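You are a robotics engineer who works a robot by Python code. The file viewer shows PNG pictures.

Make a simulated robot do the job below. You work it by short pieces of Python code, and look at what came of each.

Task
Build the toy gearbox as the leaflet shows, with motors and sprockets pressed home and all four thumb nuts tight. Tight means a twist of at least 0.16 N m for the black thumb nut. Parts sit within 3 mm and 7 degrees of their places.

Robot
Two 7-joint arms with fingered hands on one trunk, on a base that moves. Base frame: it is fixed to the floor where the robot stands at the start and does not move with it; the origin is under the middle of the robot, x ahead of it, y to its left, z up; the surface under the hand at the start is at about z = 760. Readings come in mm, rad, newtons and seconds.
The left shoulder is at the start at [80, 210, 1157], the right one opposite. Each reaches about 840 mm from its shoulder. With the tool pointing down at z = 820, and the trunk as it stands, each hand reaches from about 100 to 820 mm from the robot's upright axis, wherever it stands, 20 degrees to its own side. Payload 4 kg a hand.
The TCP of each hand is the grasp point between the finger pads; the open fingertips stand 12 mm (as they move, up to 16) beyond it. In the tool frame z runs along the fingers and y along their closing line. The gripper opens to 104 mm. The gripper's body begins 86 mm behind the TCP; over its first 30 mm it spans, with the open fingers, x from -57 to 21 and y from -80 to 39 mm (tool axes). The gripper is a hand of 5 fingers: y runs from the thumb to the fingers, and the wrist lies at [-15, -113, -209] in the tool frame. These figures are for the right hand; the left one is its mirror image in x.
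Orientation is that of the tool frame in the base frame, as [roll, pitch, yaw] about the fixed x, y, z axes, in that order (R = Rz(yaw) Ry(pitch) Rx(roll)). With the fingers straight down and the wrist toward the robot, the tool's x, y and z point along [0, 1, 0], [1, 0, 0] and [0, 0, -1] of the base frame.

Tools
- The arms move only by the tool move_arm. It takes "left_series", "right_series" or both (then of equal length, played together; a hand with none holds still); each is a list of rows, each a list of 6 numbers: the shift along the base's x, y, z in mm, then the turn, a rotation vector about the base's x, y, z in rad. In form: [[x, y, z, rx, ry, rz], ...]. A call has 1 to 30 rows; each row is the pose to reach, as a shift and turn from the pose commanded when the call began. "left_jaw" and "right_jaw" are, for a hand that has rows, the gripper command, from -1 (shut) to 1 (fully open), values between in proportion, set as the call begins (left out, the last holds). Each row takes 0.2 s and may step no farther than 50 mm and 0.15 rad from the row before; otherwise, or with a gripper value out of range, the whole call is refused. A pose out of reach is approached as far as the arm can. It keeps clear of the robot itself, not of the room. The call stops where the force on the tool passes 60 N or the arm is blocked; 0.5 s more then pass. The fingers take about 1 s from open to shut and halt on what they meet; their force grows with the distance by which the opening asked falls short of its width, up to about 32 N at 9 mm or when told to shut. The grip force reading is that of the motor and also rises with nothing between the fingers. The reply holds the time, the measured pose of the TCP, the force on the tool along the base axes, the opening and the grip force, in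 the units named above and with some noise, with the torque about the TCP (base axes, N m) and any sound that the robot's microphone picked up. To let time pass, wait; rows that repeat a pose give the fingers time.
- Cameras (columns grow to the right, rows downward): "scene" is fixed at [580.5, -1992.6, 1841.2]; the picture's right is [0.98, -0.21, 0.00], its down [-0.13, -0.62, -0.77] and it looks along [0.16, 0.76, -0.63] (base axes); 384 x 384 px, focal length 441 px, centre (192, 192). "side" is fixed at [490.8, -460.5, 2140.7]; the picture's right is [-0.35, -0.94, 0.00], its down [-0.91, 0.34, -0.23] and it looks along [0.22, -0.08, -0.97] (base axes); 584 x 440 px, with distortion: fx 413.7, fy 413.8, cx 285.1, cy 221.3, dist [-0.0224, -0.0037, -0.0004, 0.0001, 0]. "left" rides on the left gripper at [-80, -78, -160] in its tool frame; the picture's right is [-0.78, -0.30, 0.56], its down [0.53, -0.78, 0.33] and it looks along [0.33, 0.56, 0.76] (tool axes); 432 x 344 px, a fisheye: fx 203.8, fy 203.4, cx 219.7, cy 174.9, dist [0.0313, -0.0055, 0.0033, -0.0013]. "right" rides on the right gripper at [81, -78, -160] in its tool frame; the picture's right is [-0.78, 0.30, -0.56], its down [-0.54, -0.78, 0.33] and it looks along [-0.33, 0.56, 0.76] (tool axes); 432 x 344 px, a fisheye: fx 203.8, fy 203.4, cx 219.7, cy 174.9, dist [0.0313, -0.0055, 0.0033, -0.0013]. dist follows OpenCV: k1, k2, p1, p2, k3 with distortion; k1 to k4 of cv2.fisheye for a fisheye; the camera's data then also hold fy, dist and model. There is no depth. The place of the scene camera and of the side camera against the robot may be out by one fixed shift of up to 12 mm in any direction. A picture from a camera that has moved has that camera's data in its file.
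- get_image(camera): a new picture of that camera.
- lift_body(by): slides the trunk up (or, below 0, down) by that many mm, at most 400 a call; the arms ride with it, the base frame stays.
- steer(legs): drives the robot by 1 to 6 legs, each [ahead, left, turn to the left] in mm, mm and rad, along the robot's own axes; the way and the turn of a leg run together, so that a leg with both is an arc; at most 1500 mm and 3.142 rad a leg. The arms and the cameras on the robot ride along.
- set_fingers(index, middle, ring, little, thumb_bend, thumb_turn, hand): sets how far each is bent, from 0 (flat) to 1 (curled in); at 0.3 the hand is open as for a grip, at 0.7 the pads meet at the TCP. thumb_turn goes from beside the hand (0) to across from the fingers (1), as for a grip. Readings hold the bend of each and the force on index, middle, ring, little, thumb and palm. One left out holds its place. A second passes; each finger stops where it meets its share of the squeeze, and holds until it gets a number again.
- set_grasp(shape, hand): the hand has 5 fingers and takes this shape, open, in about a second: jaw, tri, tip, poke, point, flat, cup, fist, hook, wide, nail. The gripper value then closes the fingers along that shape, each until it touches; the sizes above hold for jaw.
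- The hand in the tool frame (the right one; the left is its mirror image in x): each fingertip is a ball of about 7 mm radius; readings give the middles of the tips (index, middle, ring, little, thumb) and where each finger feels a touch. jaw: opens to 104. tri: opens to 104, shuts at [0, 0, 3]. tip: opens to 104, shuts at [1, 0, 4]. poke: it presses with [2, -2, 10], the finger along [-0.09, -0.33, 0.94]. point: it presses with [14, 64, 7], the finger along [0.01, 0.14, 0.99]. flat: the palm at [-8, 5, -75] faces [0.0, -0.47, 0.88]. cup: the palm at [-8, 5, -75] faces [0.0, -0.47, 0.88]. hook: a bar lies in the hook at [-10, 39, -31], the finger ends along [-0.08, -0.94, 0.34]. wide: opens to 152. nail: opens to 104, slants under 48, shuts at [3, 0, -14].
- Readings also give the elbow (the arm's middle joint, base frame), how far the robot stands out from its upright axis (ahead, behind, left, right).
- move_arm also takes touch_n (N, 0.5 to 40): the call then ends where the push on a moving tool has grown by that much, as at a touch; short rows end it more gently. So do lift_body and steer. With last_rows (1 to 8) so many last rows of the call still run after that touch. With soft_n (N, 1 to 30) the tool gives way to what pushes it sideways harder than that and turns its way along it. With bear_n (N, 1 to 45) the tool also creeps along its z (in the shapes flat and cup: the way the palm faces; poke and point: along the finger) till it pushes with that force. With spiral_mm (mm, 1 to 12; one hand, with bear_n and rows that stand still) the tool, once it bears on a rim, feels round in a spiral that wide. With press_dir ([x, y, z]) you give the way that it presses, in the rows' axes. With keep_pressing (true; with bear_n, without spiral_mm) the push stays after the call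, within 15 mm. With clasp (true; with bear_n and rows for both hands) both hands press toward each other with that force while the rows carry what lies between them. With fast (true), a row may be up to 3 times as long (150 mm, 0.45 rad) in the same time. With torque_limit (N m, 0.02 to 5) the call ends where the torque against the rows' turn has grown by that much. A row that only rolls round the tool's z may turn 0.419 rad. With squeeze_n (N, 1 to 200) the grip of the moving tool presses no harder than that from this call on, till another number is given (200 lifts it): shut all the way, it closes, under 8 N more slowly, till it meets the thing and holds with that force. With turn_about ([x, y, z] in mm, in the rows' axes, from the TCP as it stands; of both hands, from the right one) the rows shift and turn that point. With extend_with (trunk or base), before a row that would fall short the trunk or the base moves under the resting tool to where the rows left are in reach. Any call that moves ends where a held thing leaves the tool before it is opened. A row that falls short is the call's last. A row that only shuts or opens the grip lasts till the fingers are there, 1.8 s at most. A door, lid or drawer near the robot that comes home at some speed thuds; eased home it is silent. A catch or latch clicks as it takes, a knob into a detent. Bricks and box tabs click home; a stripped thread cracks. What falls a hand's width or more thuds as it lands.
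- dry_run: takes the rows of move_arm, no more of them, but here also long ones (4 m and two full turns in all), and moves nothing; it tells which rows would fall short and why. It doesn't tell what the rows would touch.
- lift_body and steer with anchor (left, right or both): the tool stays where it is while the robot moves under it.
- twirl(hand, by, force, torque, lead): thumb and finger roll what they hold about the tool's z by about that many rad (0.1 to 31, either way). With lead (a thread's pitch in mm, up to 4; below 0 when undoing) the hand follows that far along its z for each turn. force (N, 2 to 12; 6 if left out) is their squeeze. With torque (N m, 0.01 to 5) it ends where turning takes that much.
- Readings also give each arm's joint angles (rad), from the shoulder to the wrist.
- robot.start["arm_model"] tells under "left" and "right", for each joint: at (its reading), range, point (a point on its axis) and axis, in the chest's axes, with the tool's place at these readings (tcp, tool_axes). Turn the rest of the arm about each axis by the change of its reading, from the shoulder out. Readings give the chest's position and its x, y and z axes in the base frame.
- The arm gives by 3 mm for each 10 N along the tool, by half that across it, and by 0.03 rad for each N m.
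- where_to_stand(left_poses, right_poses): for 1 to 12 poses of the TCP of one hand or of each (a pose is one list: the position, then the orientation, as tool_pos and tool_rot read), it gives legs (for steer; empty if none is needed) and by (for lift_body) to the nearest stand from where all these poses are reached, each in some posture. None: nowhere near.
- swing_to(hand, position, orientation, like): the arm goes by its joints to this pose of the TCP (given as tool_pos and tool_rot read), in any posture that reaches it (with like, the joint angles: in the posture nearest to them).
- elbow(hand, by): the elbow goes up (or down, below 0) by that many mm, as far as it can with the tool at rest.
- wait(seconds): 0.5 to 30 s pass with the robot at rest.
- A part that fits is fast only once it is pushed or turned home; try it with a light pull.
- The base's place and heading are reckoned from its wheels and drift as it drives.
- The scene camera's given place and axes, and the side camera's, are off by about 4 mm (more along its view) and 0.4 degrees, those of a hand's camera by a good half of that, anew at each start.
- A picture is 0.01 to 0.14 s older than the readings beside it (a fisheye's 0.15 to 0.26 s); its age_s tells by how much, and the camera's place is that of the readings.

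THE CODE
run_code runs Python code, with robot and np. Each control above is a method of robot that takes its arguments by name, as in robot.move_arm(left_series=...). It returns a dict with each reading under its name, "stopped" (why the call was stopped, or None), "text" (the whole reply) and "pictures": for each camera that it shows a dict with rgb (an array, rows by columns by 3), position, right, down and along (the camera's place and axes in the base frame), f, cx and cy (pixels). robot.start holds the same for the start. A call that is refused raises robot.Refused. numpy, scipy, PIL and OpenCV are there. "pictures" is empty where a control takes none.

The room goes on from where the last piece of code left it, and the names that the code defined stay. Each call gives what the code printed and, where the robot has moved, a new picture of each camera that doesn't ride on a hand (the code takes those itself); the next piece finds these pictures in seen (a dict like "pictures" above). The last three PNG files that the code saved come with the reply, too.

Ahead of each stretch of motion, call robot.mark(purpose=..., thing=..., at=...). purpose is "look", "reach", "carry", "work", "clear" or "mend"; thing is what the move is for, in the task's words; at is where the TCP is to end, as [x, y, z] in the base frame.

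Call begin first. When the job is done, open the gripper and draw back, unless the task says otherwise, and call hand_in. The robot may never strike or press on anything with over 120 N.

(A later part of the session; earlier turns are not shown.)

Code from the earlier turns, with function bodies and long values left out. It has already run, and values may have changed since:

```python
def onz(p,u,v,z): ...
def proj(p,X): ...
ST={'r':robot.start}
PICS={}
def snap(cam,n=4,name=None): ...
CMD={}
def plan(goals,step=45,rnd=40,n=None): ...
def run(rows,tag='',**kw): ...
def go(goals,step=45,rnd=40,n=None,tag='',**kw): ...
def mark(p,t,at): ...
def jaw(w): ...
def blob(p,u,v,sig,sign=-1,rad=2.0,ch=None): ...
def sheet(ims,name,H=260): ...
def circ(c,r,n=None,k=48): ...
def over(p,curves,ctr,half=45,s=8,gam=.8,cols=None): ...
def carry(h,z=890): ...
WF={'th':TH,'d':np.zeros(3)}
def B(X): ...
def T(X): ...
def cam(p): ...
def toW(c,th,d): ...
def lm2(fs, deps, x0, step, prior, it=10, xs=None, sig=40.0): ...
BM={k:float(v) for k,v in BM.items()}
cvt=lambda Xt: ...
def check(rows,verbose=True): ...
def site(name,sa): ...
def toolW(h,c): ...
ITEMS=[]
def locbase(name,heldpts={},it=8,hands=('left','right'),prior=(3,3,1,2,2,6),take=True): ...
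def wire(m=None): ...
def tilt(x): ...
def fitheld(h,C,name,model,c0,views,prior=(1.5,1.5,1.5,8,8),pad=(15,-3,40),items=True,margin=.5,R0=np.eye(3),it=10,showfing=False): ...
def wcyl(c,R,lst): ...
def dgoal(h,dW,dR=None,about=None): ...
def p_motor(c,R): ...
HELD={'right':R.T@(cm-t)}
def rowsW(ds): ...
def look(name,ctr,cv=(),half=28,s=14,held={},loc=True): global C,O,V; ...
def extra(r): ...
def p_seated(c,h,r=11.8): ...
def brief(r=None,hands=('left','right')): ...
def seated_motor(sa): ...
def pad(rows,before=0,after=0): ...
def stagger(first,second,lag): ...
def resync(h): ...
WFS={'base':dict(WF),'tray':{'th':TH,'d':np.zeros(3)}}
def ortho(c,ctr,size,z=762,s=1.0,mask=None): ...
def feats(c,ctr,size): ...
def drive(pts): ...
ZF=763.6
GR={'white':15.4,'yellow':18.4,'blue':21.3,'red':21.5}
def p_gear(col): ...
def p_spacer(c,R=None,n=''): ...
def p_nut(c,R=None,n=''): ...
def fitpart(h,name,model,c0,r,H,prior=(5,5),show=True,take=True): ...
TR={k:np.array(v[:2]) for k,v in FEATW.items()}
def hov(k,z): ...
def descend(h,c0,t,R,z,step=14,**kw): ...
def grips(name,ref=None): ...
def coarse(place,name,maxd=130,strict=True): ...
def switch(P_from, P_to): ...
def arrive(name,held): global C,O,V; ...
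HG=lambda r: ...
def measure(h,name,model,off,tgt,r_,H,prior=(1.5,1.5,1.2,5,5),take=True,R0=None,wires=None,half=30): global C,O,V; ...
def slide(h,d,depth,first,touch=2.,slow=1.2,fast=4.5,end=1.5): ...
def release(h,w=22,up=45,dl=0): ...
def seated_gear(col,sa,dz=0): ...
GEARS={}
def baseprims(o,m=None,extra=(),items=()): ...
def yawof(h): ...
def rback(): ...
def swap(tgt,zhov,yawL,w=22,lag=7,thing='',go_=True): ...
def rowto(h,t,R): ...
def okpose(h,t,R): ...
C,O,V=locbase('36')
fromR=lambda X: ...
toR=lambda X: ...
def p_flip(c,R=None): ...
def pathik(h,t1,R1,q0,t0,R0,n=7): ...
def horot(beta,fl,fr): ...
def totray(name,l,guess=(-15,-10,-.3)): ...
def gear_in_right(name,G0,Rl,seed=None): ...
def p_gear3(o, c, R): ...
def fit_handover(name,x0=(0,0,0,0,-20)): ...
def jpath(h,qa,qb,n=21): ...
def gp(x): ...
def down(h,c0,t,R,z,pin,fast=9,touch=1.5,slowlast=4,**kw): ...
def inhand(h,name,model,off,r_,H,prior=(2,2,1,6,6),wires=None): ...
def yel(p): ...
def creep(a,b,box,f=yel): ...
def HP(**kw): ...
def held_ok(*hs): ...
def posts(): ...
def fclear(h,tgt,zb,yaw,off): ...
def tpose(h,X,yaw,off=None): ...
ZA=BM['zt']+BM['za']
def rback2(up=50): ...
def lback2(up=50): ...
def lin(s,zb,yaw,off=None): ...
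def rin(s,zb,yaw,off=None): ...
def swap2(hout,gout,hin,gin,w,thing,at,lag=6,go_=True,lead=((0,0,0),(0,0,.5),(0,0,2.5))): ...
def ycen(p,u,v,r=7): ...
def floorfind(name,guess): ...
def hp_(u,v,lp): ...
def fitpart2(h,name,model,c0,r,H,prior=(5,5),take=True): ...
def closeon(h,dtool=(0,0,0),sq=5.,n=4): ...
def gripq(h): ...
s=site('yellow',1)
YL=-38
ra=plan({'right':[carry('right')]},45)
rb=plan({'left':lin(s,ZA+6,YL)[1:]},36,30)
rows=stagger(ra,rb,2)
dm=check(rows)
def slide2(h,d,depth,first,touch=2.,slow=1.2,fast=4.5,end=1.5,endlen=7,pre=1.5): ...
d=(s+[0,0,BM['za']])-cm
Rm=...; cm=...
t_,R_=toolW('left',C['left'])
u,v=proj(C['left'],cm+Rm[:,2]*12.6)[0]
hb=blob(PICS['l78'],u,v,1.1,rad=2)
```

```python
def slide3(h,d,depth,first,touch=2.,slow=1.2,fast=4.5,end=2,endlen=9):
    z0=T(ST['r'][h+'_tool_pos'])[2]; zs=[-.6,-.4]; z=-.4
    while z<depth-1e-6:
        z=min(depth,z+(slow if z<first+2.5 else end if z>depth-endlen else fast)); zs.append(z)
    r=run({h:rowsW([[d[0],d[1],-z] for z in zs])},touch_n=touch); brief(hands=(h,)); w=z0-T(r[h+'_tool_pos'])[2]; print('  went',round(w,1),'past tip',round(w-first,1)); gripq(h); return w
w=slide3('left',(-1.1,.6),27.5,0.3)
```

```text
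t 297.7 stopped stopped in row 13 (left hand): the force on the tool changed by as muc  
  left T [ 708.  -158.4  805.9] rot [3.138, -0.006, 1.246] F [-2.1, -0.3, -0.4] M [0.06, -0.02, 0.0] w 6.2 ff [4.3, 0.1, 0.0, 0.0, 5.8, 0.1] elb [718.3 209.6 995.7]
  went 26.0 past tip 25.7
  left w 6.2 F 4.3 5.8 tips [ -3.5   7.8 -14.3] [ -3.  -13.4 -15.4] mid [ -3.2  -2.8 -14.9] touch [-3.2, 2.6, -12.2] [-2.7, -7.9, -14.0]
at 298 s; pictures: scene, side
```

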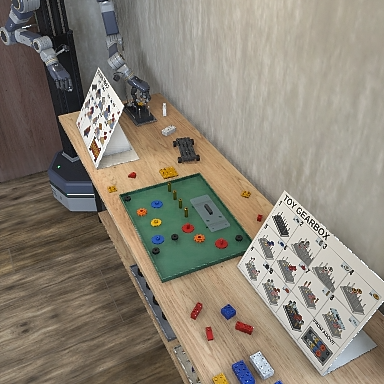

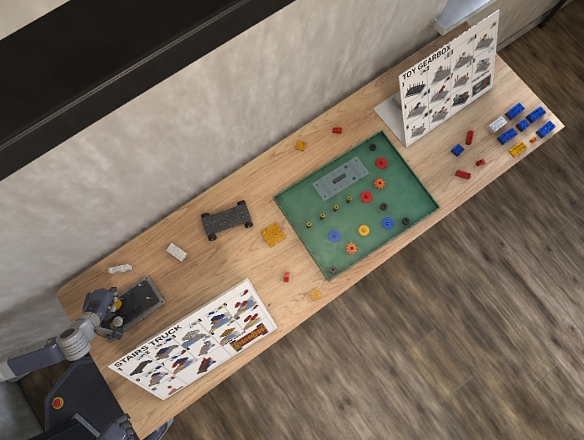

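```python
GEARS['yellow',1]=1.
def release(h,goals,w=17,lead=((0,0,0),(0,0,.3),(0,0,1),(0,0,2.5)),thing=''):
    ra=plan({h:goals},45,25); ra[h]=np.r_[rowsW(lead),ra[h][ra[h][:,2]>2.6]]; check(ra)
    mark('clear',thing,goals[-1][0]); r=run(ra,**{h+'_jaw':jaw(w)}); brief(hands=(h,)); return r
def gearz(name,keys,take=True):
    global C,O,V
    C,O,V=locbase(name,{},take=take)
    for k in keys:
        g0=GEARS[k]
        def f(x,h):
            GEARS[k]=g0+x[0]; out=V[h].fit(C[h],baseprims(C[h]['position'],items=ITEMS)); GEARS[k]=g0; return out
        x,e,sd=lm2([(lambda x,h=h:f(x,h)) for h in C],[[0],[0]],np.zeros(1),[.4],[4],it=6); print('  ',k,'dz',round(g0+x[0],1),'sd',np.round(sd,2))
    cv=[circ(site(*k)+[0,0,BM['p%d'%['white','yellow','blue','red'].index(k[0])]+GEARS[k]+4],GR[k[0]]) for k in GEARS]
    sheet([over(C[g],cv,site('yellow',0)+[0,-10,20],half=50,s=8,gam=.7) for g in C],'fit.png',780)
r=release('left',lback2(),20,thing='yellow gear')
gearz('79',list(GEARS))
```

```text
left leaf/wall/table [ 46.8  55.  168.7] ik 0.0 elbow [ 701.   509.  1074.4]
arm-arm 157
t 301.7 stopped   
  left T [760.2  98.  891.8] rot [-3.137, 0.004, 0.635] F [-1.2, 0.2, -0.7] M [-0.01, -0.01, 0.01] w 19.8 ff [0.1, 0.0, 0.0, 0.0, 0.0, 0.1] elb [ 686.3  505.4 1074.2]
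 loc left [ 0.3 -0.6  0.1 -0.5 -0.5  2.1] rms 6.2 sd [0.09, 0.25, 0.24]
 loc right [ 0.7 -0.5  0.5 -3.4  0.1 -1.8] rms 7.6 sd [0.1, 0.11, 0.13]
   ('white', 1) dz 1.1 sd [0.3]
   ('white', -1) dz 1.6 sd [0.2]
   ('yellow', 1) dz 1.3 sd [0.2]
at 302 s; pictures: scene, side, fit.png
```

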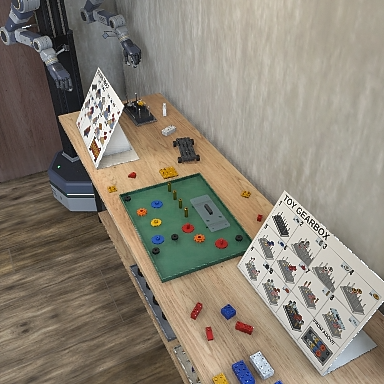

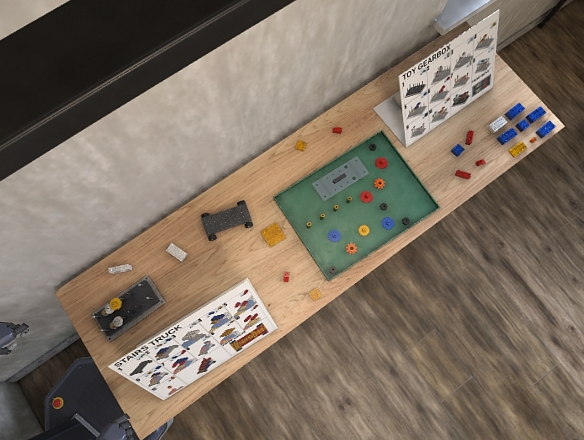

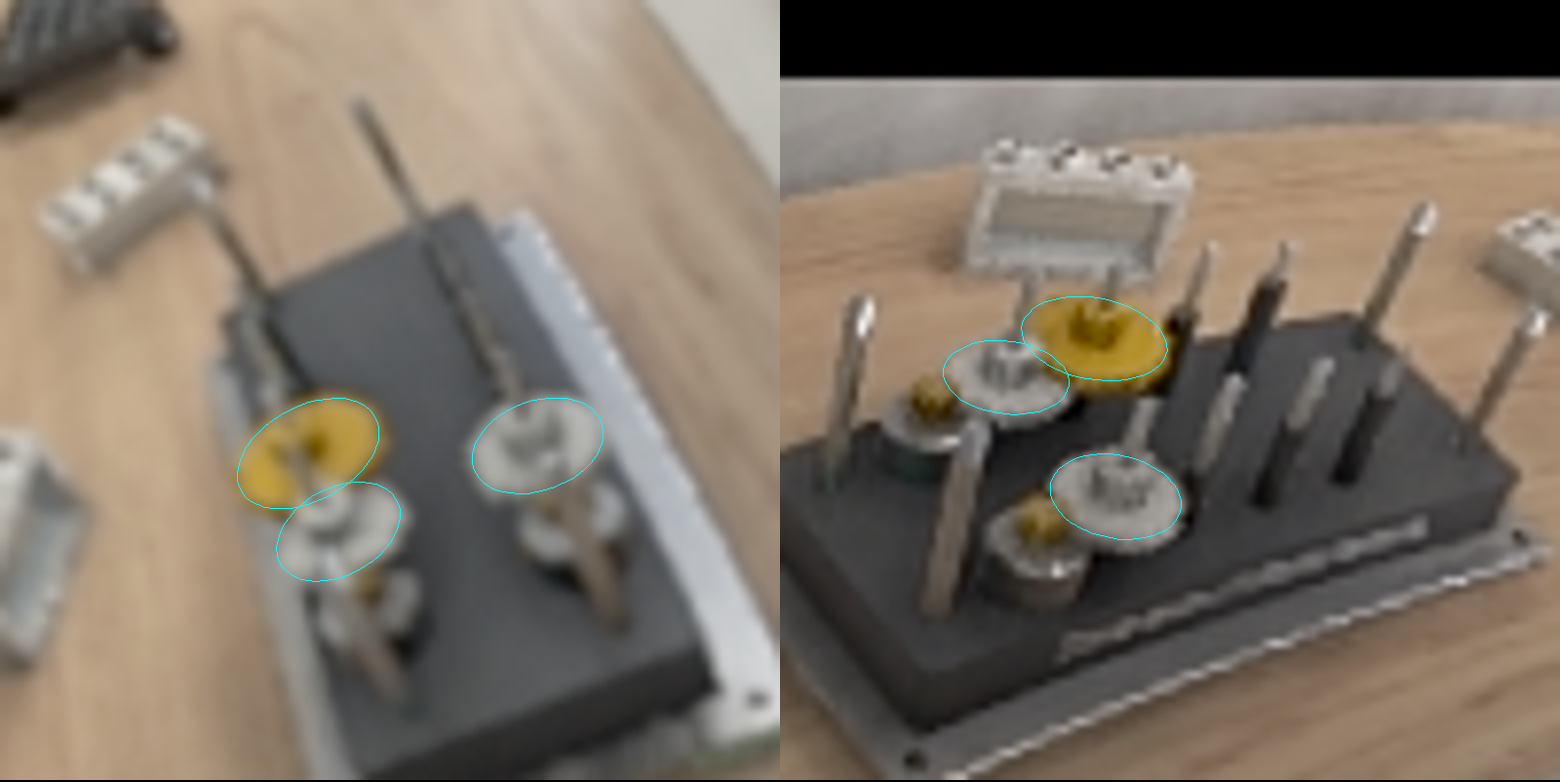

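```python
mark('reach','yellow gear',B([436,-955,790]))
WFS['base']=dict(WF); drive([(20,20,0)]); assert not ST['r']['stopped']; coarse('base','80',strict=False)
totray('81',-910); brief()
```

```text
t 305.8 None  odo [24.  30.5] 2.4 w 19.8 17.5
 coarse 23 of 86 scale 0.9969 shift [-3.1 18.1] dth 2.0
 robot at [29.6 29. ] 0.4
t 310.7 None  odo [  26.7 -922.3] 1.0 w 19.8 17.5
 coarse 152 of 416 scale 0.9977 shift [-14.9  -9.1] dth -1.8
 robot at [  26.5 -936.5] 2.5
 tray-base [ -0.3 -14.2] 1.5
t 310.7 stopped   
  left T [ 297.5 -723.2  890.4] rot [-3.138, 0.005, 1.967] F [-0.7, -0.1, -0.5] M [-0.02, -0.01, -0.02] w 19.8 ff [0.0, 0.0, 0.1, 0.0, 0.0, 0.0] elb [-116.2 -694.2 1075.4]
  right T [  313.5 -1124.1   889. ] rot [3.141, 0.001, 1.966] F [-0.1, -0.4, 1.0] M [0.01, 0.01, 0.0] w 17.5 ff [0.1, 0.1, 0.1, 0.1, 0.0, 0.0] elb [  -95.2 -1168.9  1075.6]
at 311 s; pictures: scene, side
```

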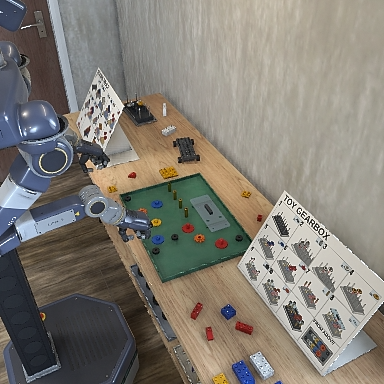

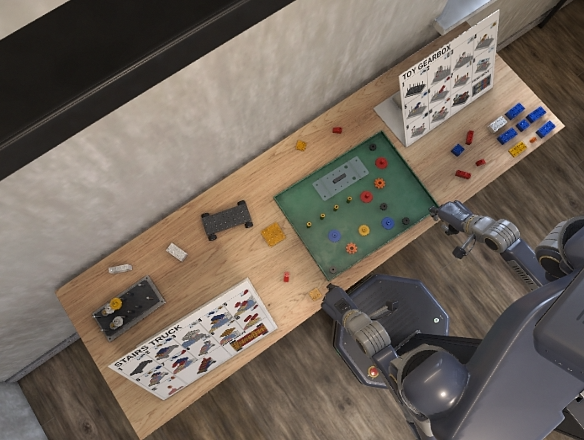

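```python
PIN={'right':np.array([3.6,-.8,0]),'left':np.array([-2.5,-1.2,0])}
def inpath(h,key,z,yaw=0,pin=None,via=845):
    pin=PIN[h] if pin is None else pin; X=TR[key]; t0=T(CMD[h][0]); d=X-t0[:2]; u=d/np.linalg.norm(d)
    return [tpose(h,[*(X-u*18),via],yaw,pin),tpose(h,[X[0],X[1],z],yaw,pin)]
def togear(h,key,col,name):
    c0,t,R,ims=fitpart2(h,name,p_gear(col),[*TR[key],ZF],GR[col],12.6)
    r=down(h,c0,t,R,760.2,PIN[h],fast=5,touch=1.5,slowlast=4)
    snap(h,4,h[0]+name+'b'); o,im2=inhand(h,name+'b',p_gear(col),(PIN[h][0],PIN[h][1],-2.6),GR[col],12.6,prior=(3,3,.1,.5,.5)); sheet(ims[2:]+im2[:2],'fit.png',500); return o
mark('reach','yellow gear',hov('yel2',761))
rows=plan({'right':inpath('right','yel2',781)},42,30); check(rows); r=run(rows,right_jaw=jaw(19)); brief(hands=('right',))
o=togear('right','yel2','yellow','82')
```

```text
right leaf/wall/table [316.6 377.7 169.9] ik 0.0 elbow [   84.5 -1156.8   984.9]
arm-arm 108
t 313.7 stopped   
  right T [ 437.4 -956.4  781.7] rot [-3.14, -0.003, 1.924] F [0.0, -1.1, 0.6] M [-0.02, -0.01, -0.03] w 19.3 ff [0.1, 0.0, 0.0, 0.0, 0.1, 0.1] elb [   86.5 -1153.4   984.7]
 part right [ 436.4 -950.3  763.6] in tool [ 5.3 -0.9 18.1] tool z 781.7 rms 5.8
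t 315.8 stopped stopped in row 7 (right hand): the force on the tool changed by as muc  
  right T [ 437.1 -955.8  760.9] rot [-3.142, -0.005, 1.924] F [0.3, 0.7, 1.8] M [0.03, 0.01, -0.01] w 19.0 ff [1.9, 0.1, 0.1, 0.1, 0.0, 0.0] elb [   83.1 -1155.2   985.5]
  tips [2.7, 15.8, -14.1] [2.0, -18.3, -15.5] [[6.1, 13.4, -7.3], None, None, None, None]
 in hand right [ 4.8  0.2 -2.6] tilt deg [ 0.  -0.1] rms 5.4 [0.2 0.2 0.1 0.5 0.5]
at 316 s; pictures: scene, side, fit.png
```

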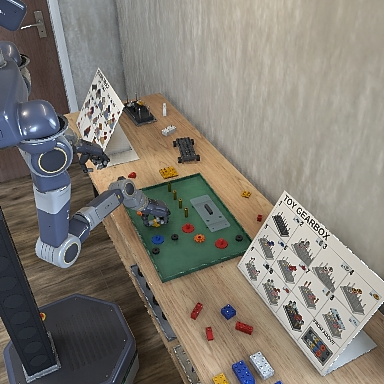

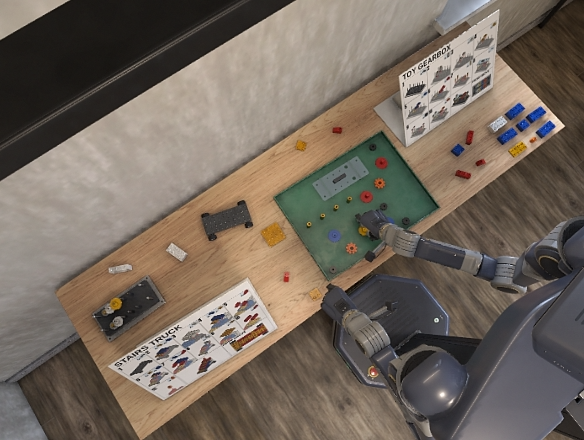

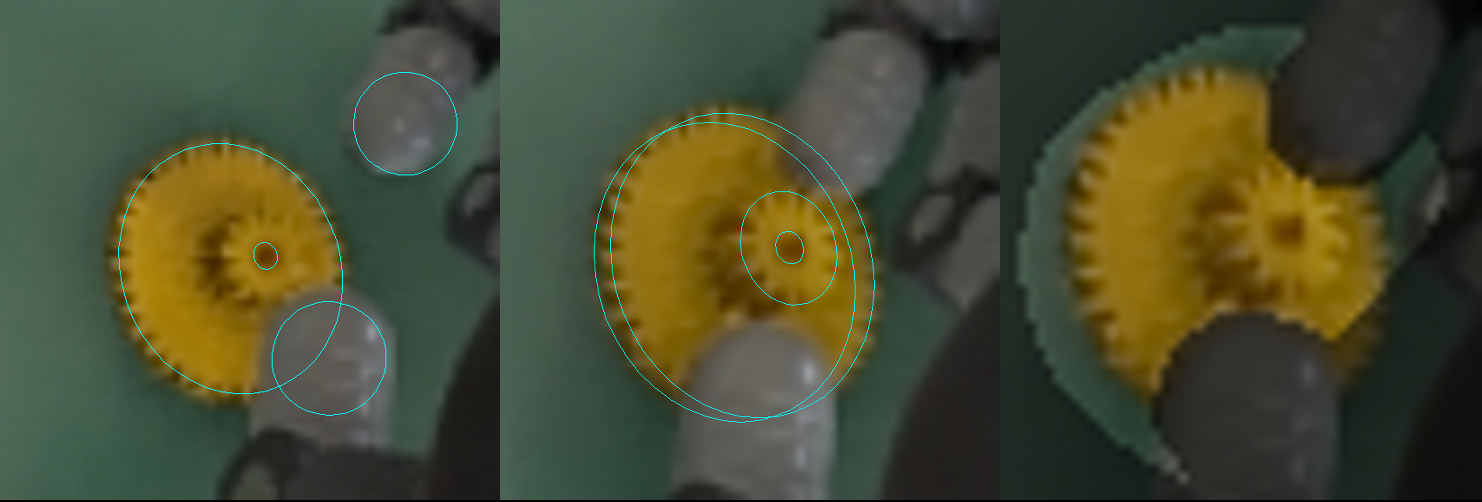

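```python
r=closeon('right',(1.5,.4,-.8)); gripq('right')
snap('right',4,'r83'); o,ims=inhand('right','83',p_gear('yellow'),(3.6,-1,-2.6),18.4,12.6,prior=(3,3,.2,3,3)); sheet(ims,'fit.png',500)
```

```text
t 317.1 stopped   
  right T [ 436.7 -956.2  760.9] rot [-3.14, -0.003, 1.924] F [-0.6, 0.3, 0.1] M [0.01, -0.06, 0.02] w 6.8 ff [3.1, 0.0, 0.2, 0.0, 3.1, 0.1] elb [   86.2 -1157.1   984.4]
  right w 6.8 F 3.1 3.1 tips [  3.3   7.8 -14. ] [  3.5 -13.  -14.8] mid [  3.4  -2.6 -14.4] touch [5.5, 3.4, -14.2] [4.3, -7.3, -15.3]
 in hand right [ 5.9 -1.2 -2.6] tilt deg [ 0.4 -0.1] rms 4.8 [0.2 0.2 0.2 1.8 1.7]
at 317 s; pictures: scene, side, fit.png
```

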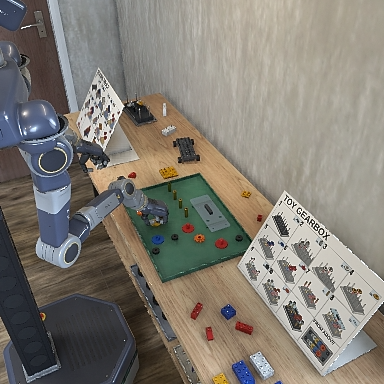

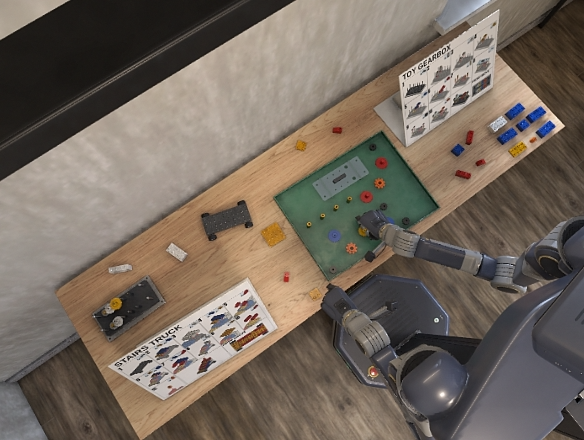

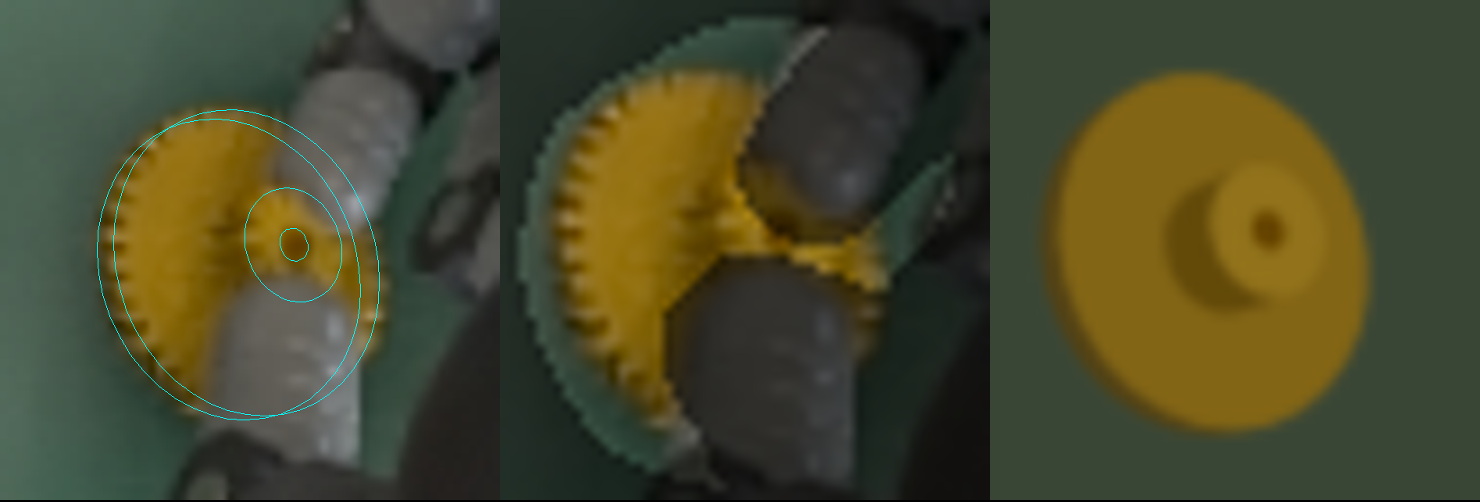

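```python
def nudge(h,dtool,w=None,n=2):
    d=CMD[h][1]@np.array(dtool,float); r=run({h:[np.r_[d,0,0,0]]*n},**({h+'_jaw':jaw(w)} if w else {})); brief(hands=(h,)); return r
d=CMD['right'][1]@np.array([2.3,0,-.3]); r=run({'right':[np.zeros(6),np.zeros(6),np.r_[d,0,0,0],np.r_[d,0,0,0]]},right_jaw=jaw(16)); brief(hands=('right',)); gripq('right'); print(T(CMD['right'][0]))
snap('right',4,'r84'); o,ims=inhand('right','84',p_gear('yellow'),(3.6,-1,-2.6),18.4,12.6,prior=(3,3,.1,.5,.5)); sheet(ims,'fit.png',500)
```

```text
t 318.6 stopped   
  right T [ 437.7 -953.1  762.7] rot [-3.14, -0.003, 1.924] F [-0.6, 0.6, -0.5] M [-0.02, -0.04, -0.01] w 16.0 ff [0.0, 0.0, 0.1, 0.0, 0.0, 0.0] elb [   88.1 -1153.7   983.1]
  right w 16.0 F 0.0 0.0 tips [  2.9  14.5 -14. ] [  2.9 -15.6 -14.5] mid [  2.9  -0.5 -14.2] touch None None
[ 437.5 -952.   762. ]
 in hand right [ 5.2 -1.9 -2.6] tilt deg [ 0.  -0.1] rms 5.3 [0.1 0.2 0.1 0.5 0.5]
at 319 s; pictures: scene, side, fit.png
```

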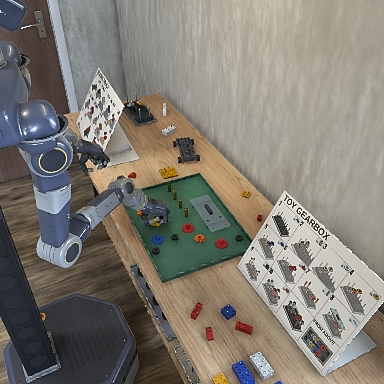

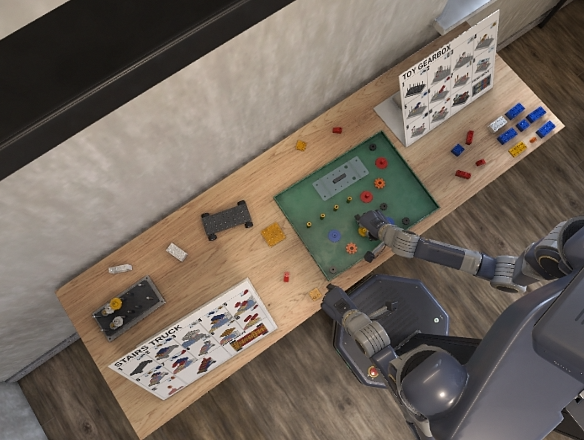

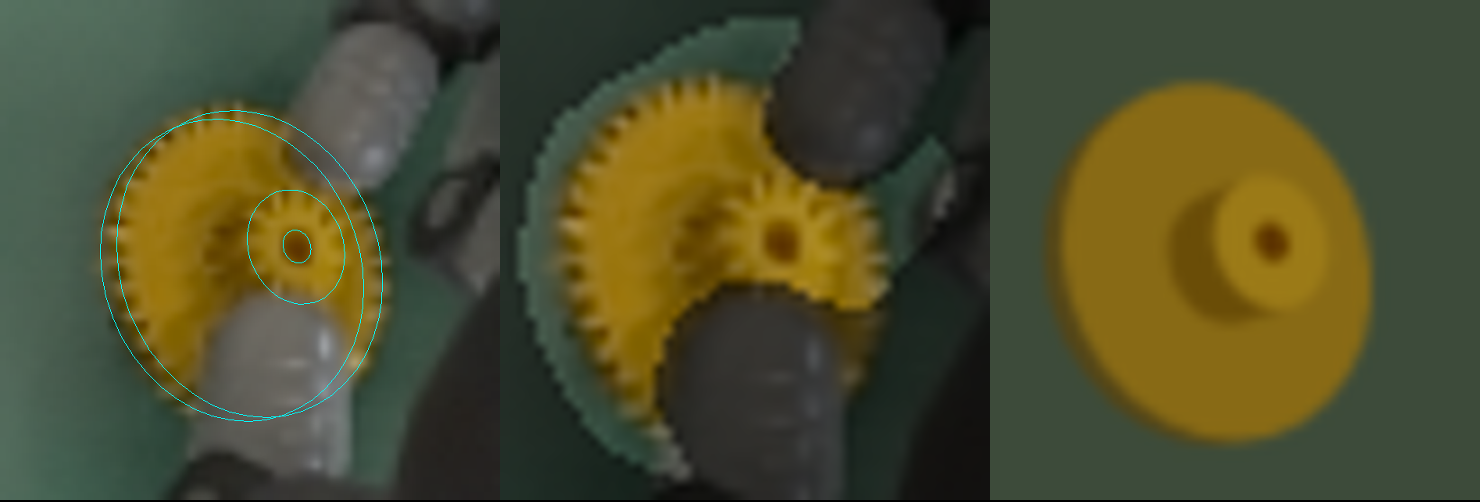

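```python
r=nudge('right',(1.3,0,1.1)); gripq('right')
snap('right',4,'r85'); zt_=toW(cam(PICS['r85']),WF['th'],WF['d']); zz=toolW('right',zt_)[0]; print(zz); o,ims=inhand('right','85',p_gear('yellow'),(3.6,-1,zz[2]-763.8),18.4,12.6,prior=(3,3,.1,.5,.5)); sheet(ims,'fit.png',500)
```

```text
t 319.3 stopped   
  right T [ 438.1 -949.7  761.7] rot [-3.14, -0.003, 1.924] F [0.7, -0.6, -0.5] M [-0.02, -0.01, 0.01] w 16.0 ff [0.0, 0.0, 0.0, 0.0, 0.0, 0.1] elb [   87.2 -1153.6   984.2]
  right w 16.0 F 0.0 0.0 tips [  2.9  14.5 -14. ] [  2.9 -15.6 -14.5] mid [  2.9  -0.5 -14.2] touch None None
[ 438.1 -949.8  761.4]
 in hand right [ 1.7 -2.4 -2.4] tilt deg [-0.  -0.1] rms 5.1 [0.2 0.2 0.1 0.5 0.5]
at 319 s; pictures: scene, side, fit.png
```

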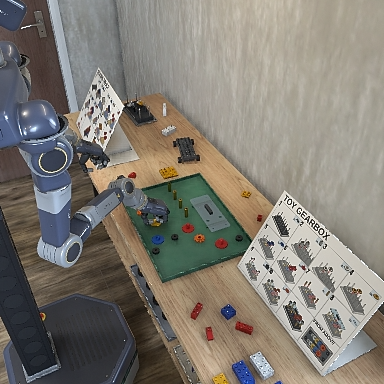

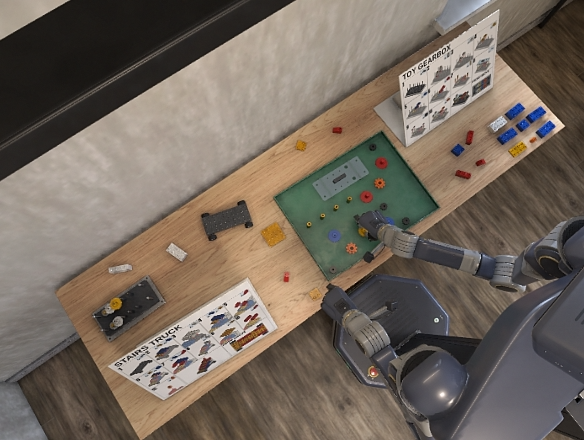

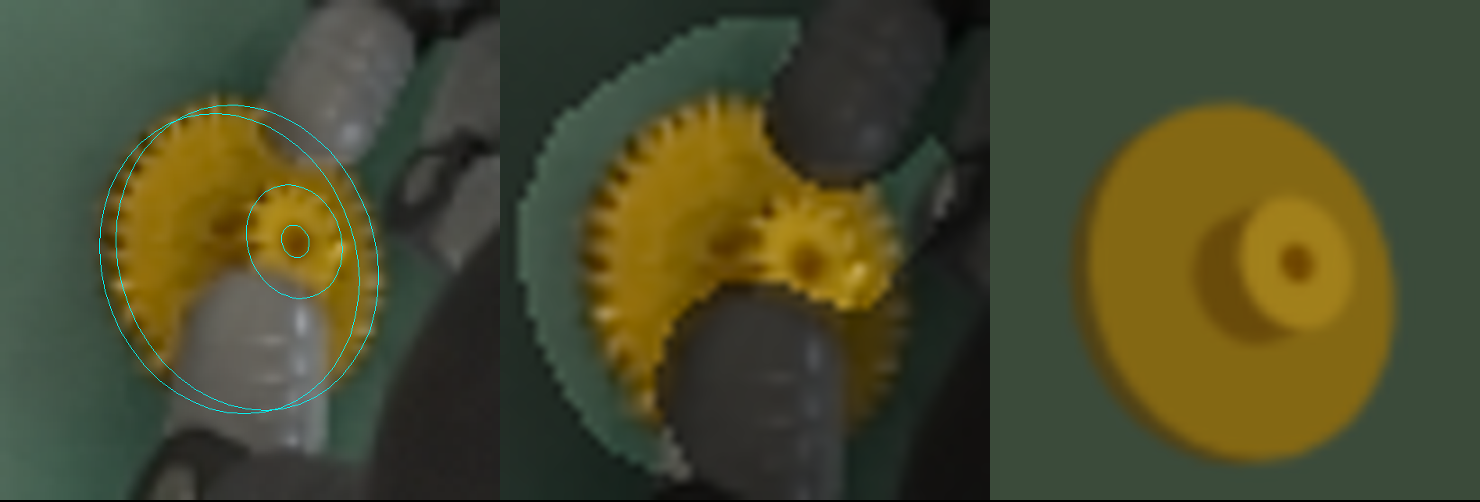

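```python
def seen_(h,name,col,zf=763.8):
    snap(h,4,h[0]+name); c=toW(cam(PICS[h[0]+name]),WF['th'],WF['d']); zz=toolW(h,c)[0]
    o,ims=inhand(h,name,p_gear(col),(PIN[h][0],-1,zz[2]-zf),GR[col],12.6,prior=(3,3,.1,.5,.5)); sheet(ims,'fit.png',420); return o
print(ST['r']['right_joint angles'])
r=nudge('right',(-1.2,-.5,0)); gripq('right'); print(r['right_joint angles']); o=seen_('right','86','yellow')
```

```text
[-0.086, -0.038, -0.545, 1.491, -0.489, -0.979, 0.846]
t 319.9 stopped   
  right T [ 437.1 -950.9  761.3] rot [3.141, -0.004, 1.92] F [-0.4, 0.6, 0.1] M [-0.01, 0.03, 0.0] w 16.0 ff [0.0, 0.0, 0.1, 0.1, 0.0, 0.0] elb [   87.1 -1154.    986.7]
  right w 16.0 F 0.0 0.0 tips [  2.9  14.5 -14. ] [  2.9 -15.6 -14.5] mid [  2.9  -0.5 -14.2] touch None None
[-0.084, -0.044, -0.543, 1.496, -0.489, -0.977, 0.843]
 in hand right [ 3.1 -2.2 -2.6] tilt deg [ 0.  -0.1] rms 5.1 [0.2 0.2 0.1 0.5 0.5]
at 320 s; pictures: scene, side, fit.png
```

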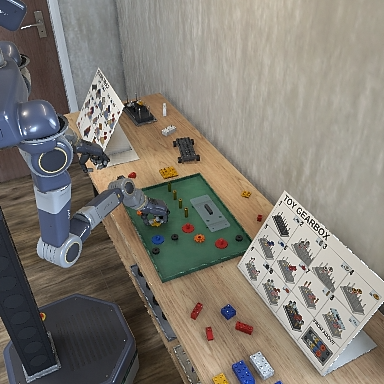

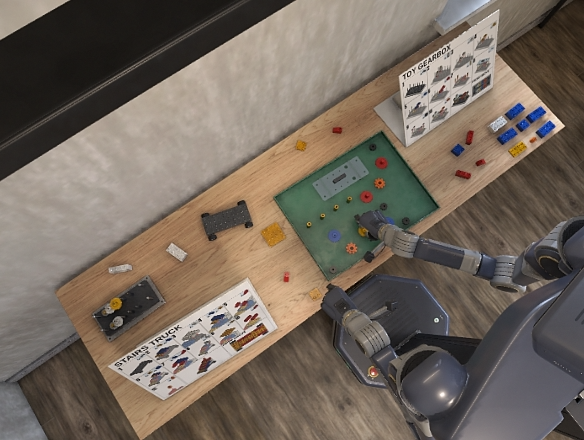

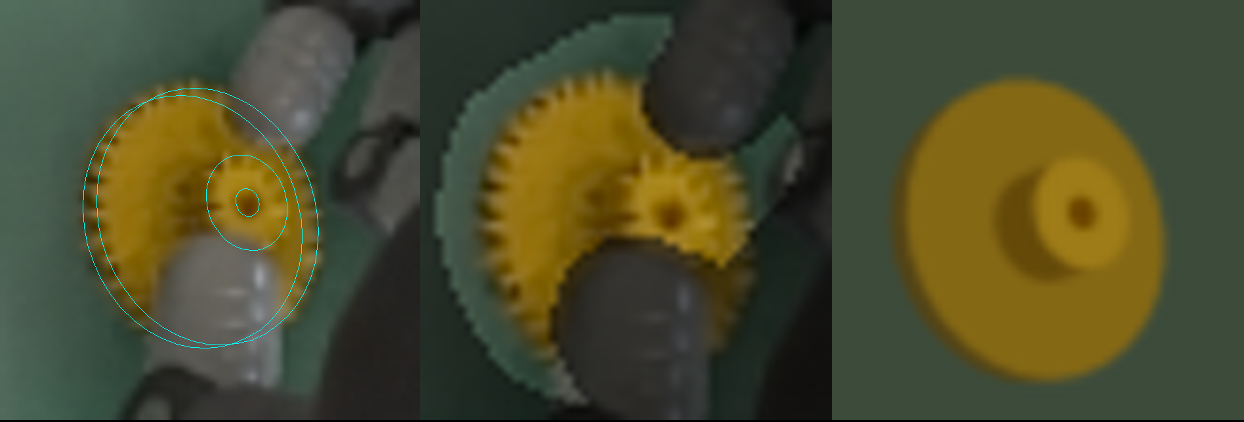

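```python
r=closeon('right',sq=5.5,n=3); gripq('right'); o=seen_('right','87','yellow')
```

```text
t 321.2 stopped   
  right T [ 437.1 -950.8  761.3] rot [3.142, -0.002, 1.922] F [0.6, 0.2, 0.3] M [-0.04, -0.03, 0.01] w 7.4 ff [2.5, 0.1, 0.0, 0.0, 2.2, 0.1] elb [   87.1 -1154.    986.7]
  right w 7.4 F 2.5 2.2 tips [  3.3  10.  -13.5] [  1.9 -12.  -14.9] mid [  2.6  -1.  -14.2] touch [3.6, 5.7, -13.0] [1.9, -5.5, -15.4]
 in hand right [ 2.3 -0.  -2.6] tilt deg [ 0. -0.] rms 4.8 [0.2 0.2 0.1 0.5 0.5]
at 321 s; pictures: scene, side, fit.png
```

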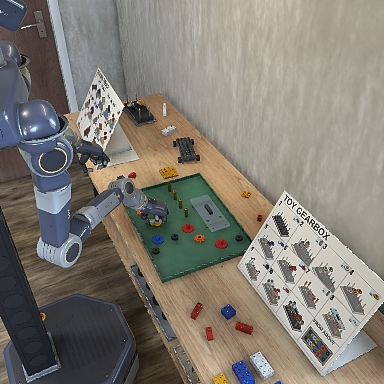

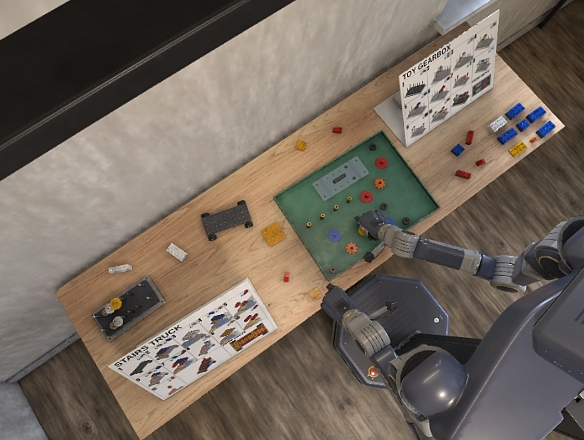

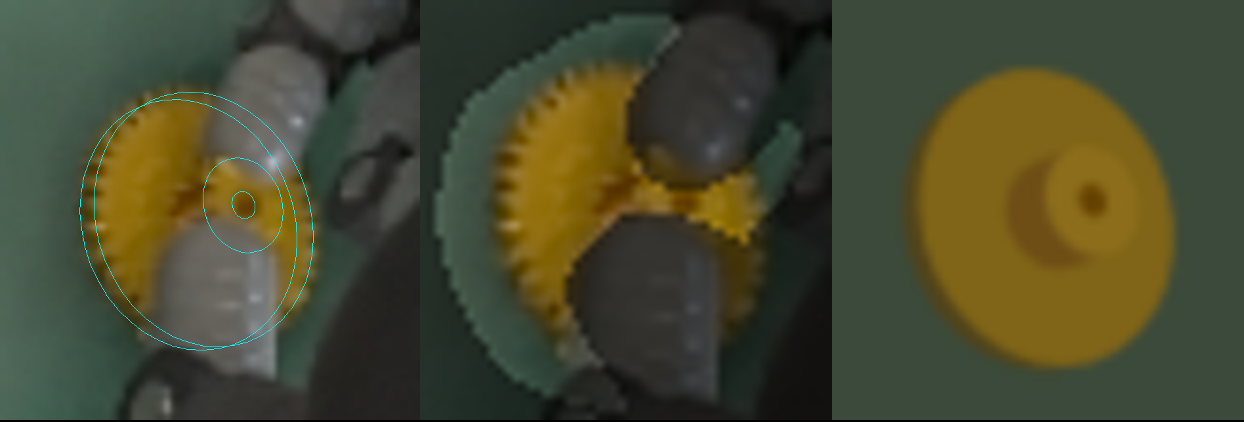

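```python
def centred(h,tol=1.3):
    r=ST['r']; f=np.array(r[h+'_fingertips']); tc=r.get(h+'_touch'); assert tc and tc[0] and tc[4]
    e=((tc[0][0]-f[0][0])+(tc[4][0]-f[4][0]))/2; print('  touch offset',round(e,2)); return abs(e)<tol
def liftoff(h,zs=(0,2,7,15,24,30)):
    r=run({h:rowsW([[0,0,z] for z in zs])}); gripq(h); held_ok(h); return centred(h)
mark('carry','yellow gear',carry('right')[0])
ok=liftoff('right'); snap('right',4,'r88'); o,ims=inhand('right','88',p_gear('yellow'),(2.6,0,-2.6),18.4,12.6,prior=(3,3,.2,3,3)); HELD['right']=o
assert ok and abs(o[0]-3.2)<1.6
def outpath(h,z=872):
    t=T(CMD[h][0]); c=T(carry(h)[0]); u=(c-t)[:2]/np.linalg.norm((c-t)[:2]); return [(B([*(t[:2]+u*20),max(z-20,t[2]+30)]),CMD[h][1]),carry(h)]
def cross(hout,hin,gin,w,lag=2,**kw):
    ra=plan({hout:outpath(hout)},42,30); rb=plan({hin:gin},42,30)
    for lg in range(lag,lag+10):
        rows=stagger(ra,rb,lg); dm=check(rows,False)
        if dm>30: break
    print('lag',lg,round(dm)); r=run(rows,**({hin+'_jaw':jaw(w)} if w else {}),**kw); brief(); return r
mark('reach','blue gear',hov('blu1',761))
r=cross('right','left',inpath('left','blu1',781),None); held_ok('right')
o=togear('left','blu1','blue','89')
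```

```text
right w 7.0 F 2.0 1.9 tips [  2.3   9.6 -13.7] [  2.4 -11.8 -14.8] mid [  2.3  -1.1 -14.2] touch [3.4, 4.8, -13.6] [3.1, -6.2, -15.1]
 held [('right', 7.0, 2.0, 1.9)]
  touch offset 0.9
 in hand right [ 2.8 -1.  -2.6] tilt deg [ 1.4 -1.3] rms 4.6 [0.2 0.3 0.2 2.  1.9]
lag 2 58
t 326.2 stopped   
  left T [ 477.5 -855.5  779.3] rot [-3.14, -0.001, 1.925] F [0.2, -0.8, -0.6] M [0.01, 0.01, 0.02] w 19.8 ff [0.0, 0.0, 0.0, 0.1, 0.0, 0.0] elb [  90.8 -714.3  984.1]
  right T [  314.7 -1124.5   888.5] rot [-3.138, 0.002, 1.96] F [-0.2, -0.1, -0.4] M [0.0, 0.01, -0.02] w 7.8 ff [2.8, 0.0, 0.0, 0.0, 2.7, 0.0] elb [  -97.7 -1162.   1075.6]
 held [('right', 7.8, 2.8, 2.7)]
 part left [ 477.2 -856.1  763.6] in tool [-0.4 -0.4 15.6] tool z 779.2 rms 3.3
t 327.8 stopped   
  left T [ 478.  -854.1  761.2] rot [-3.14, -0.001, 1.927] F [1.4, 0.7, 1.4] M [0.0, -0.03, 0.02] w 19.6 ff [0.8, 0.0, 0.0, 0.0, 0.0, 0.0] elb [  91.4 -714.3  985. ]
  tips [-3.1, 16.5, -12.6] [-2.8, -18.2, -15.7] [[-6.5, 13.0, -5.9], None, None, None, None]
 in hand left [-2.1 -1.4 -2.6] tilt deg [-0.  0.] rms 4.3 [0.3 0.3 0.1 0.5 0.5]
at 329 s; pictures: scene, side, fit.png
```

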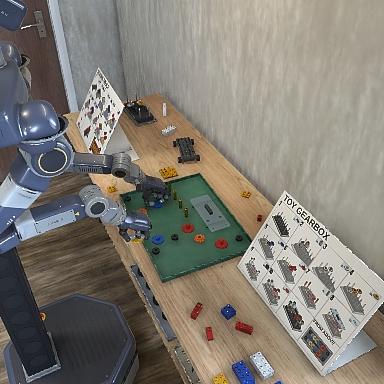

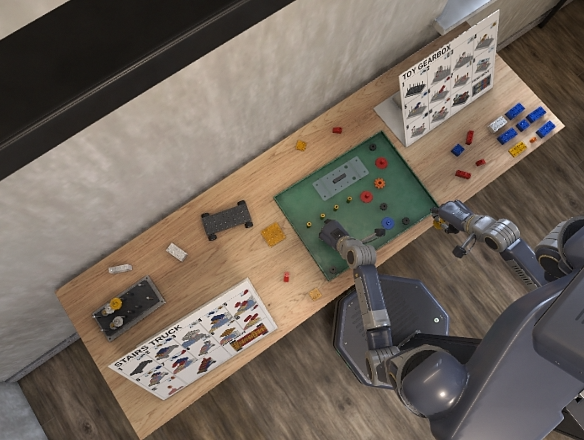

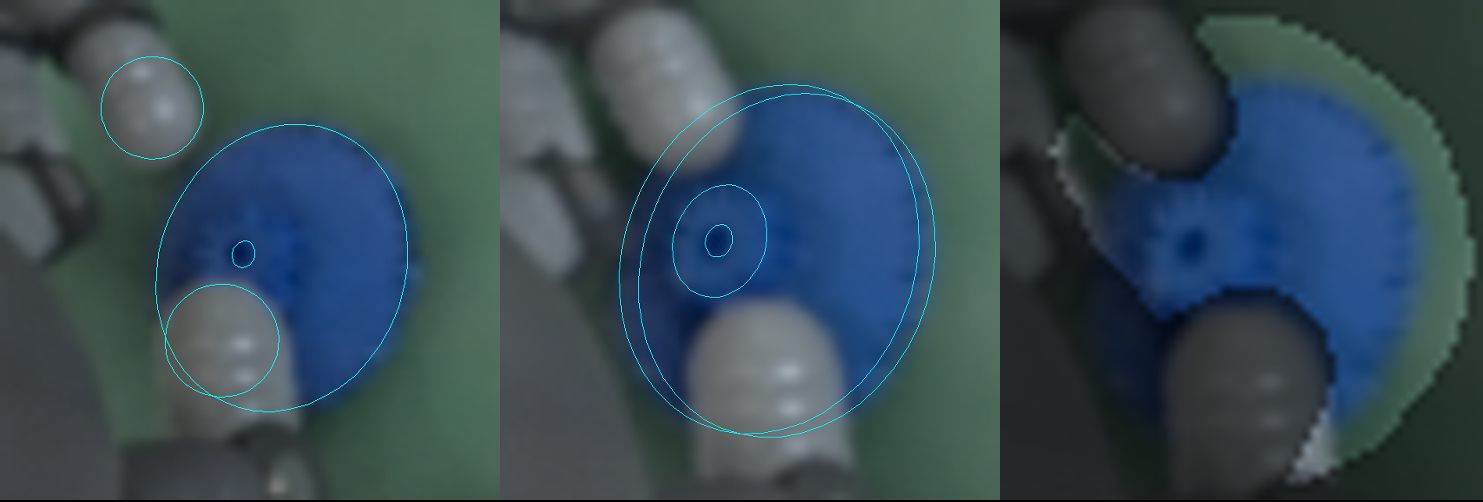

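```python
r=closeon('left',sq=5.5,n=3); gripq('left'); o=seen_('left','90','blue'); gripq('right')
if centred('left'):
    mark('carry','blue gear',carry('left')[0]); ok=liftoff('left'); snap('left',4,'l91'); o,ims=inhand('left','91',p_gear('blue'),(-2.6,-2,-2.6),21.3,12.6,prior=(3,3,.2,3,3)); HELD['left']=o; grips('92')
```

```text
t 330.1 stopped   
  left T [ 478.  -854.2  761. ] rot [-3.14, -0.001, 1.925] F [-0.7, 1.1, 0.5] M [-0.02, 0.03, 0.02] w 6.7 ff [4.4, 0.0, 0.0, 0.1, 3.8, 0.0] elb [  91.4 -714.3  985. ]
  left w 6.7 F 4.4 3.8 tips [ -4.4   9.4 -14.1] [ -3.2 -12.7 -15.7] mid [ -3.8  -1.6 -14.9] touch [-4.1, 4.9, -12.1] [-3.1, -6.9, -15.3]
 in hand left [-3.3 -2.2 -3.4] tilt deg [0. 0.] rms 4.0 [0.5 0.5 0.1 0.5 0.5]
  right w 7.8 F 2.8 2.7 tips [  3.5  10.2 -14.3] [  2.3 -12.3 -14.6] mid [  2.9  -1.1 -14.4] touch [2.7, 5.1, -13.2] [1.4, -5.6, -14.7]
  touch offset 0.2
  left w 5.6 F 5.1 5.0 tips [ -4.1   7.5 -13.5] [ -3.5 -12.6 -15.6] mid [ -3.8  -2.5 -14.6] touch [-4.1, 4.3, -13.8] [-2.4, -7.0, -14.4]
 held [('left', 5.6, 5.1, 5.0)]
  touch offset 0.55
 in hand left [-3.8 -3.3 -2.6] tilt deg [0.1 0.2] rms 3.8 [0.5 0.4 0.2 2.6 2.6]
  left gf 5.2 w 5.6 5.1 5.0 [-4.1, 7.5, -13.5] [-3.5, -12.6, -15.6] [[-4.1, 4.3, -13.8], None, None, None, [-2.4, -7.0, -14.4]]
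  right gf 2.9 w 7.8 2.8 2.7 [3.5, 10.2, -14.3] [2.3, -12.3, -14.6] [[3.2, 4.9, -14.1], None, None, None, [1.6, -6.7, -14.6]]
at 332 s; pictures: scene, side, fit.png
```

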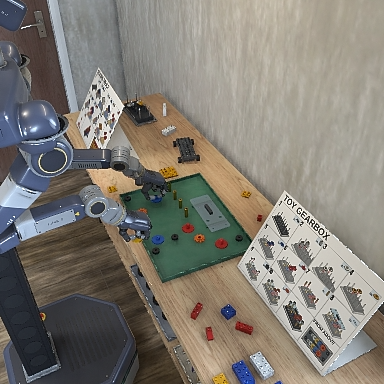

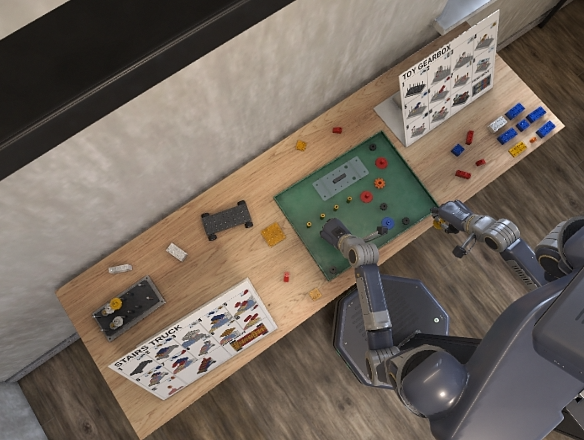

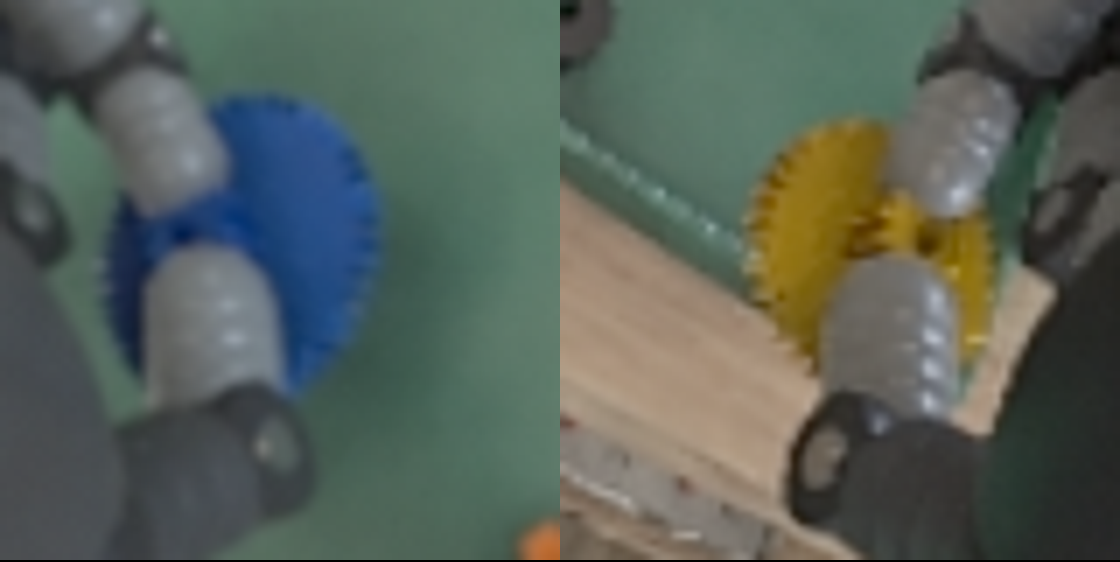

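```python
def tobase(n1,n2,held,hs=('left','right')):
    WFS['tray']=dict(WF); drive([(10,20,0)]); held_ok(*hs)
    switch((474.7,317.6,-72.6),(521,312,-73.7)); coarse('base',n1,strict=False)
    drive([(497,305,-73)]); held_ok(*hs)
    for h in hs: gripq(h)
    arrive(n2,held)
r=go({'left':outpath('left')},step=42,rnd=30); held_ok('left','right')
mark('carry','yellow gear',B([655,-161,850]))
tobase('93','94',HP(left=(21.3,13),right=(18.4,13)))
s=site('yellow',-1)
for yw in(-125,-130,-135,-140): print(yw,fclear('right',s,BM['zt']+19,yw,HELD['right']))
rows=plan({'right':rin(s,ZA+6,-135)},42,30); check(rows)
```

```text
held [('left', 5.6, 4.8, 5.1), ('right', 7.8, 2.8, 2.8)]
t 339.6 None  odo [ 9.5 23.3] 0.6 w 5.7 7.8
 held [('left', 5.7, 5.0, 5.2), ('right', 7.8, 2.9, 2.7)]
 coarse 28 of 105 scale 0.9962 shift [13.8  1.5] dth 1.65
 robot at [38.7 37.8] -2.1
t 343.3 None  odo [494.  294.5] -75.7 w 5.7 7.8
 held [('left', 5.7, 4.8, 4.9), ('right', 7.8, 2.7, 2.6)]
  left w 5.7 F 4.8 4.9 tips [ -3.8   8.2 -13.6] [ -3.5 -12.6 -15.6] mid [ -3.6  -2.2 -14.6] touch [-3.7, 3.0, -13.0] [-3.7, -8.0, -14.6]
  right w 7.8 F 2.7 2.6 tips [  3.5  10.2 -14.3] [  2.3 -12.3 -14.6] mid [  2.9  -1.1 -14.4] touch [3.2, 5.3, -13.5] [1.8, -5.8, -15.6]
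 coarse 612 of 1151 scale 1.0057 shift [-11.1  -6.6] dth -1.84
 robot at [492.7 296.8] -73.8
 loc left [ 0.2 -0.9 -0.2 -0.1 -0.   0.3] rms 6.3 sd [0.08, 0.24, 0.23]
 loc right [ 0.4 -0.1 -1.4 -1.1  0.5 -1.1] rms 7.4 sd [0.11, 0.11, 0.12]
[0.2 1.4]
 robot [493.2 296.4] -73.9
-125 (np.float64(0.8), [7.0, 22.0, -33.0], [655.0, -188.0, 834.0])
-130 (np.float64(2.7), [7.0, 22.0, -33.0], [655.0, -188.0, 834.0])
-135 (np.float64(4.3), [7.0, 18.0, -31.0], [655.0, -188.0, 834.0])
-140 (np.float64(5.9), [3.0, -17.0, -23.0], [655.0, -137.0, 828.0])
right leaf/wall/table [ 47.5  90.2 194.6] ik 3.3 elbow [ 571.2  181.4 1133.6]
arm-arm -1
at 343 s; pictures: scene, side
```

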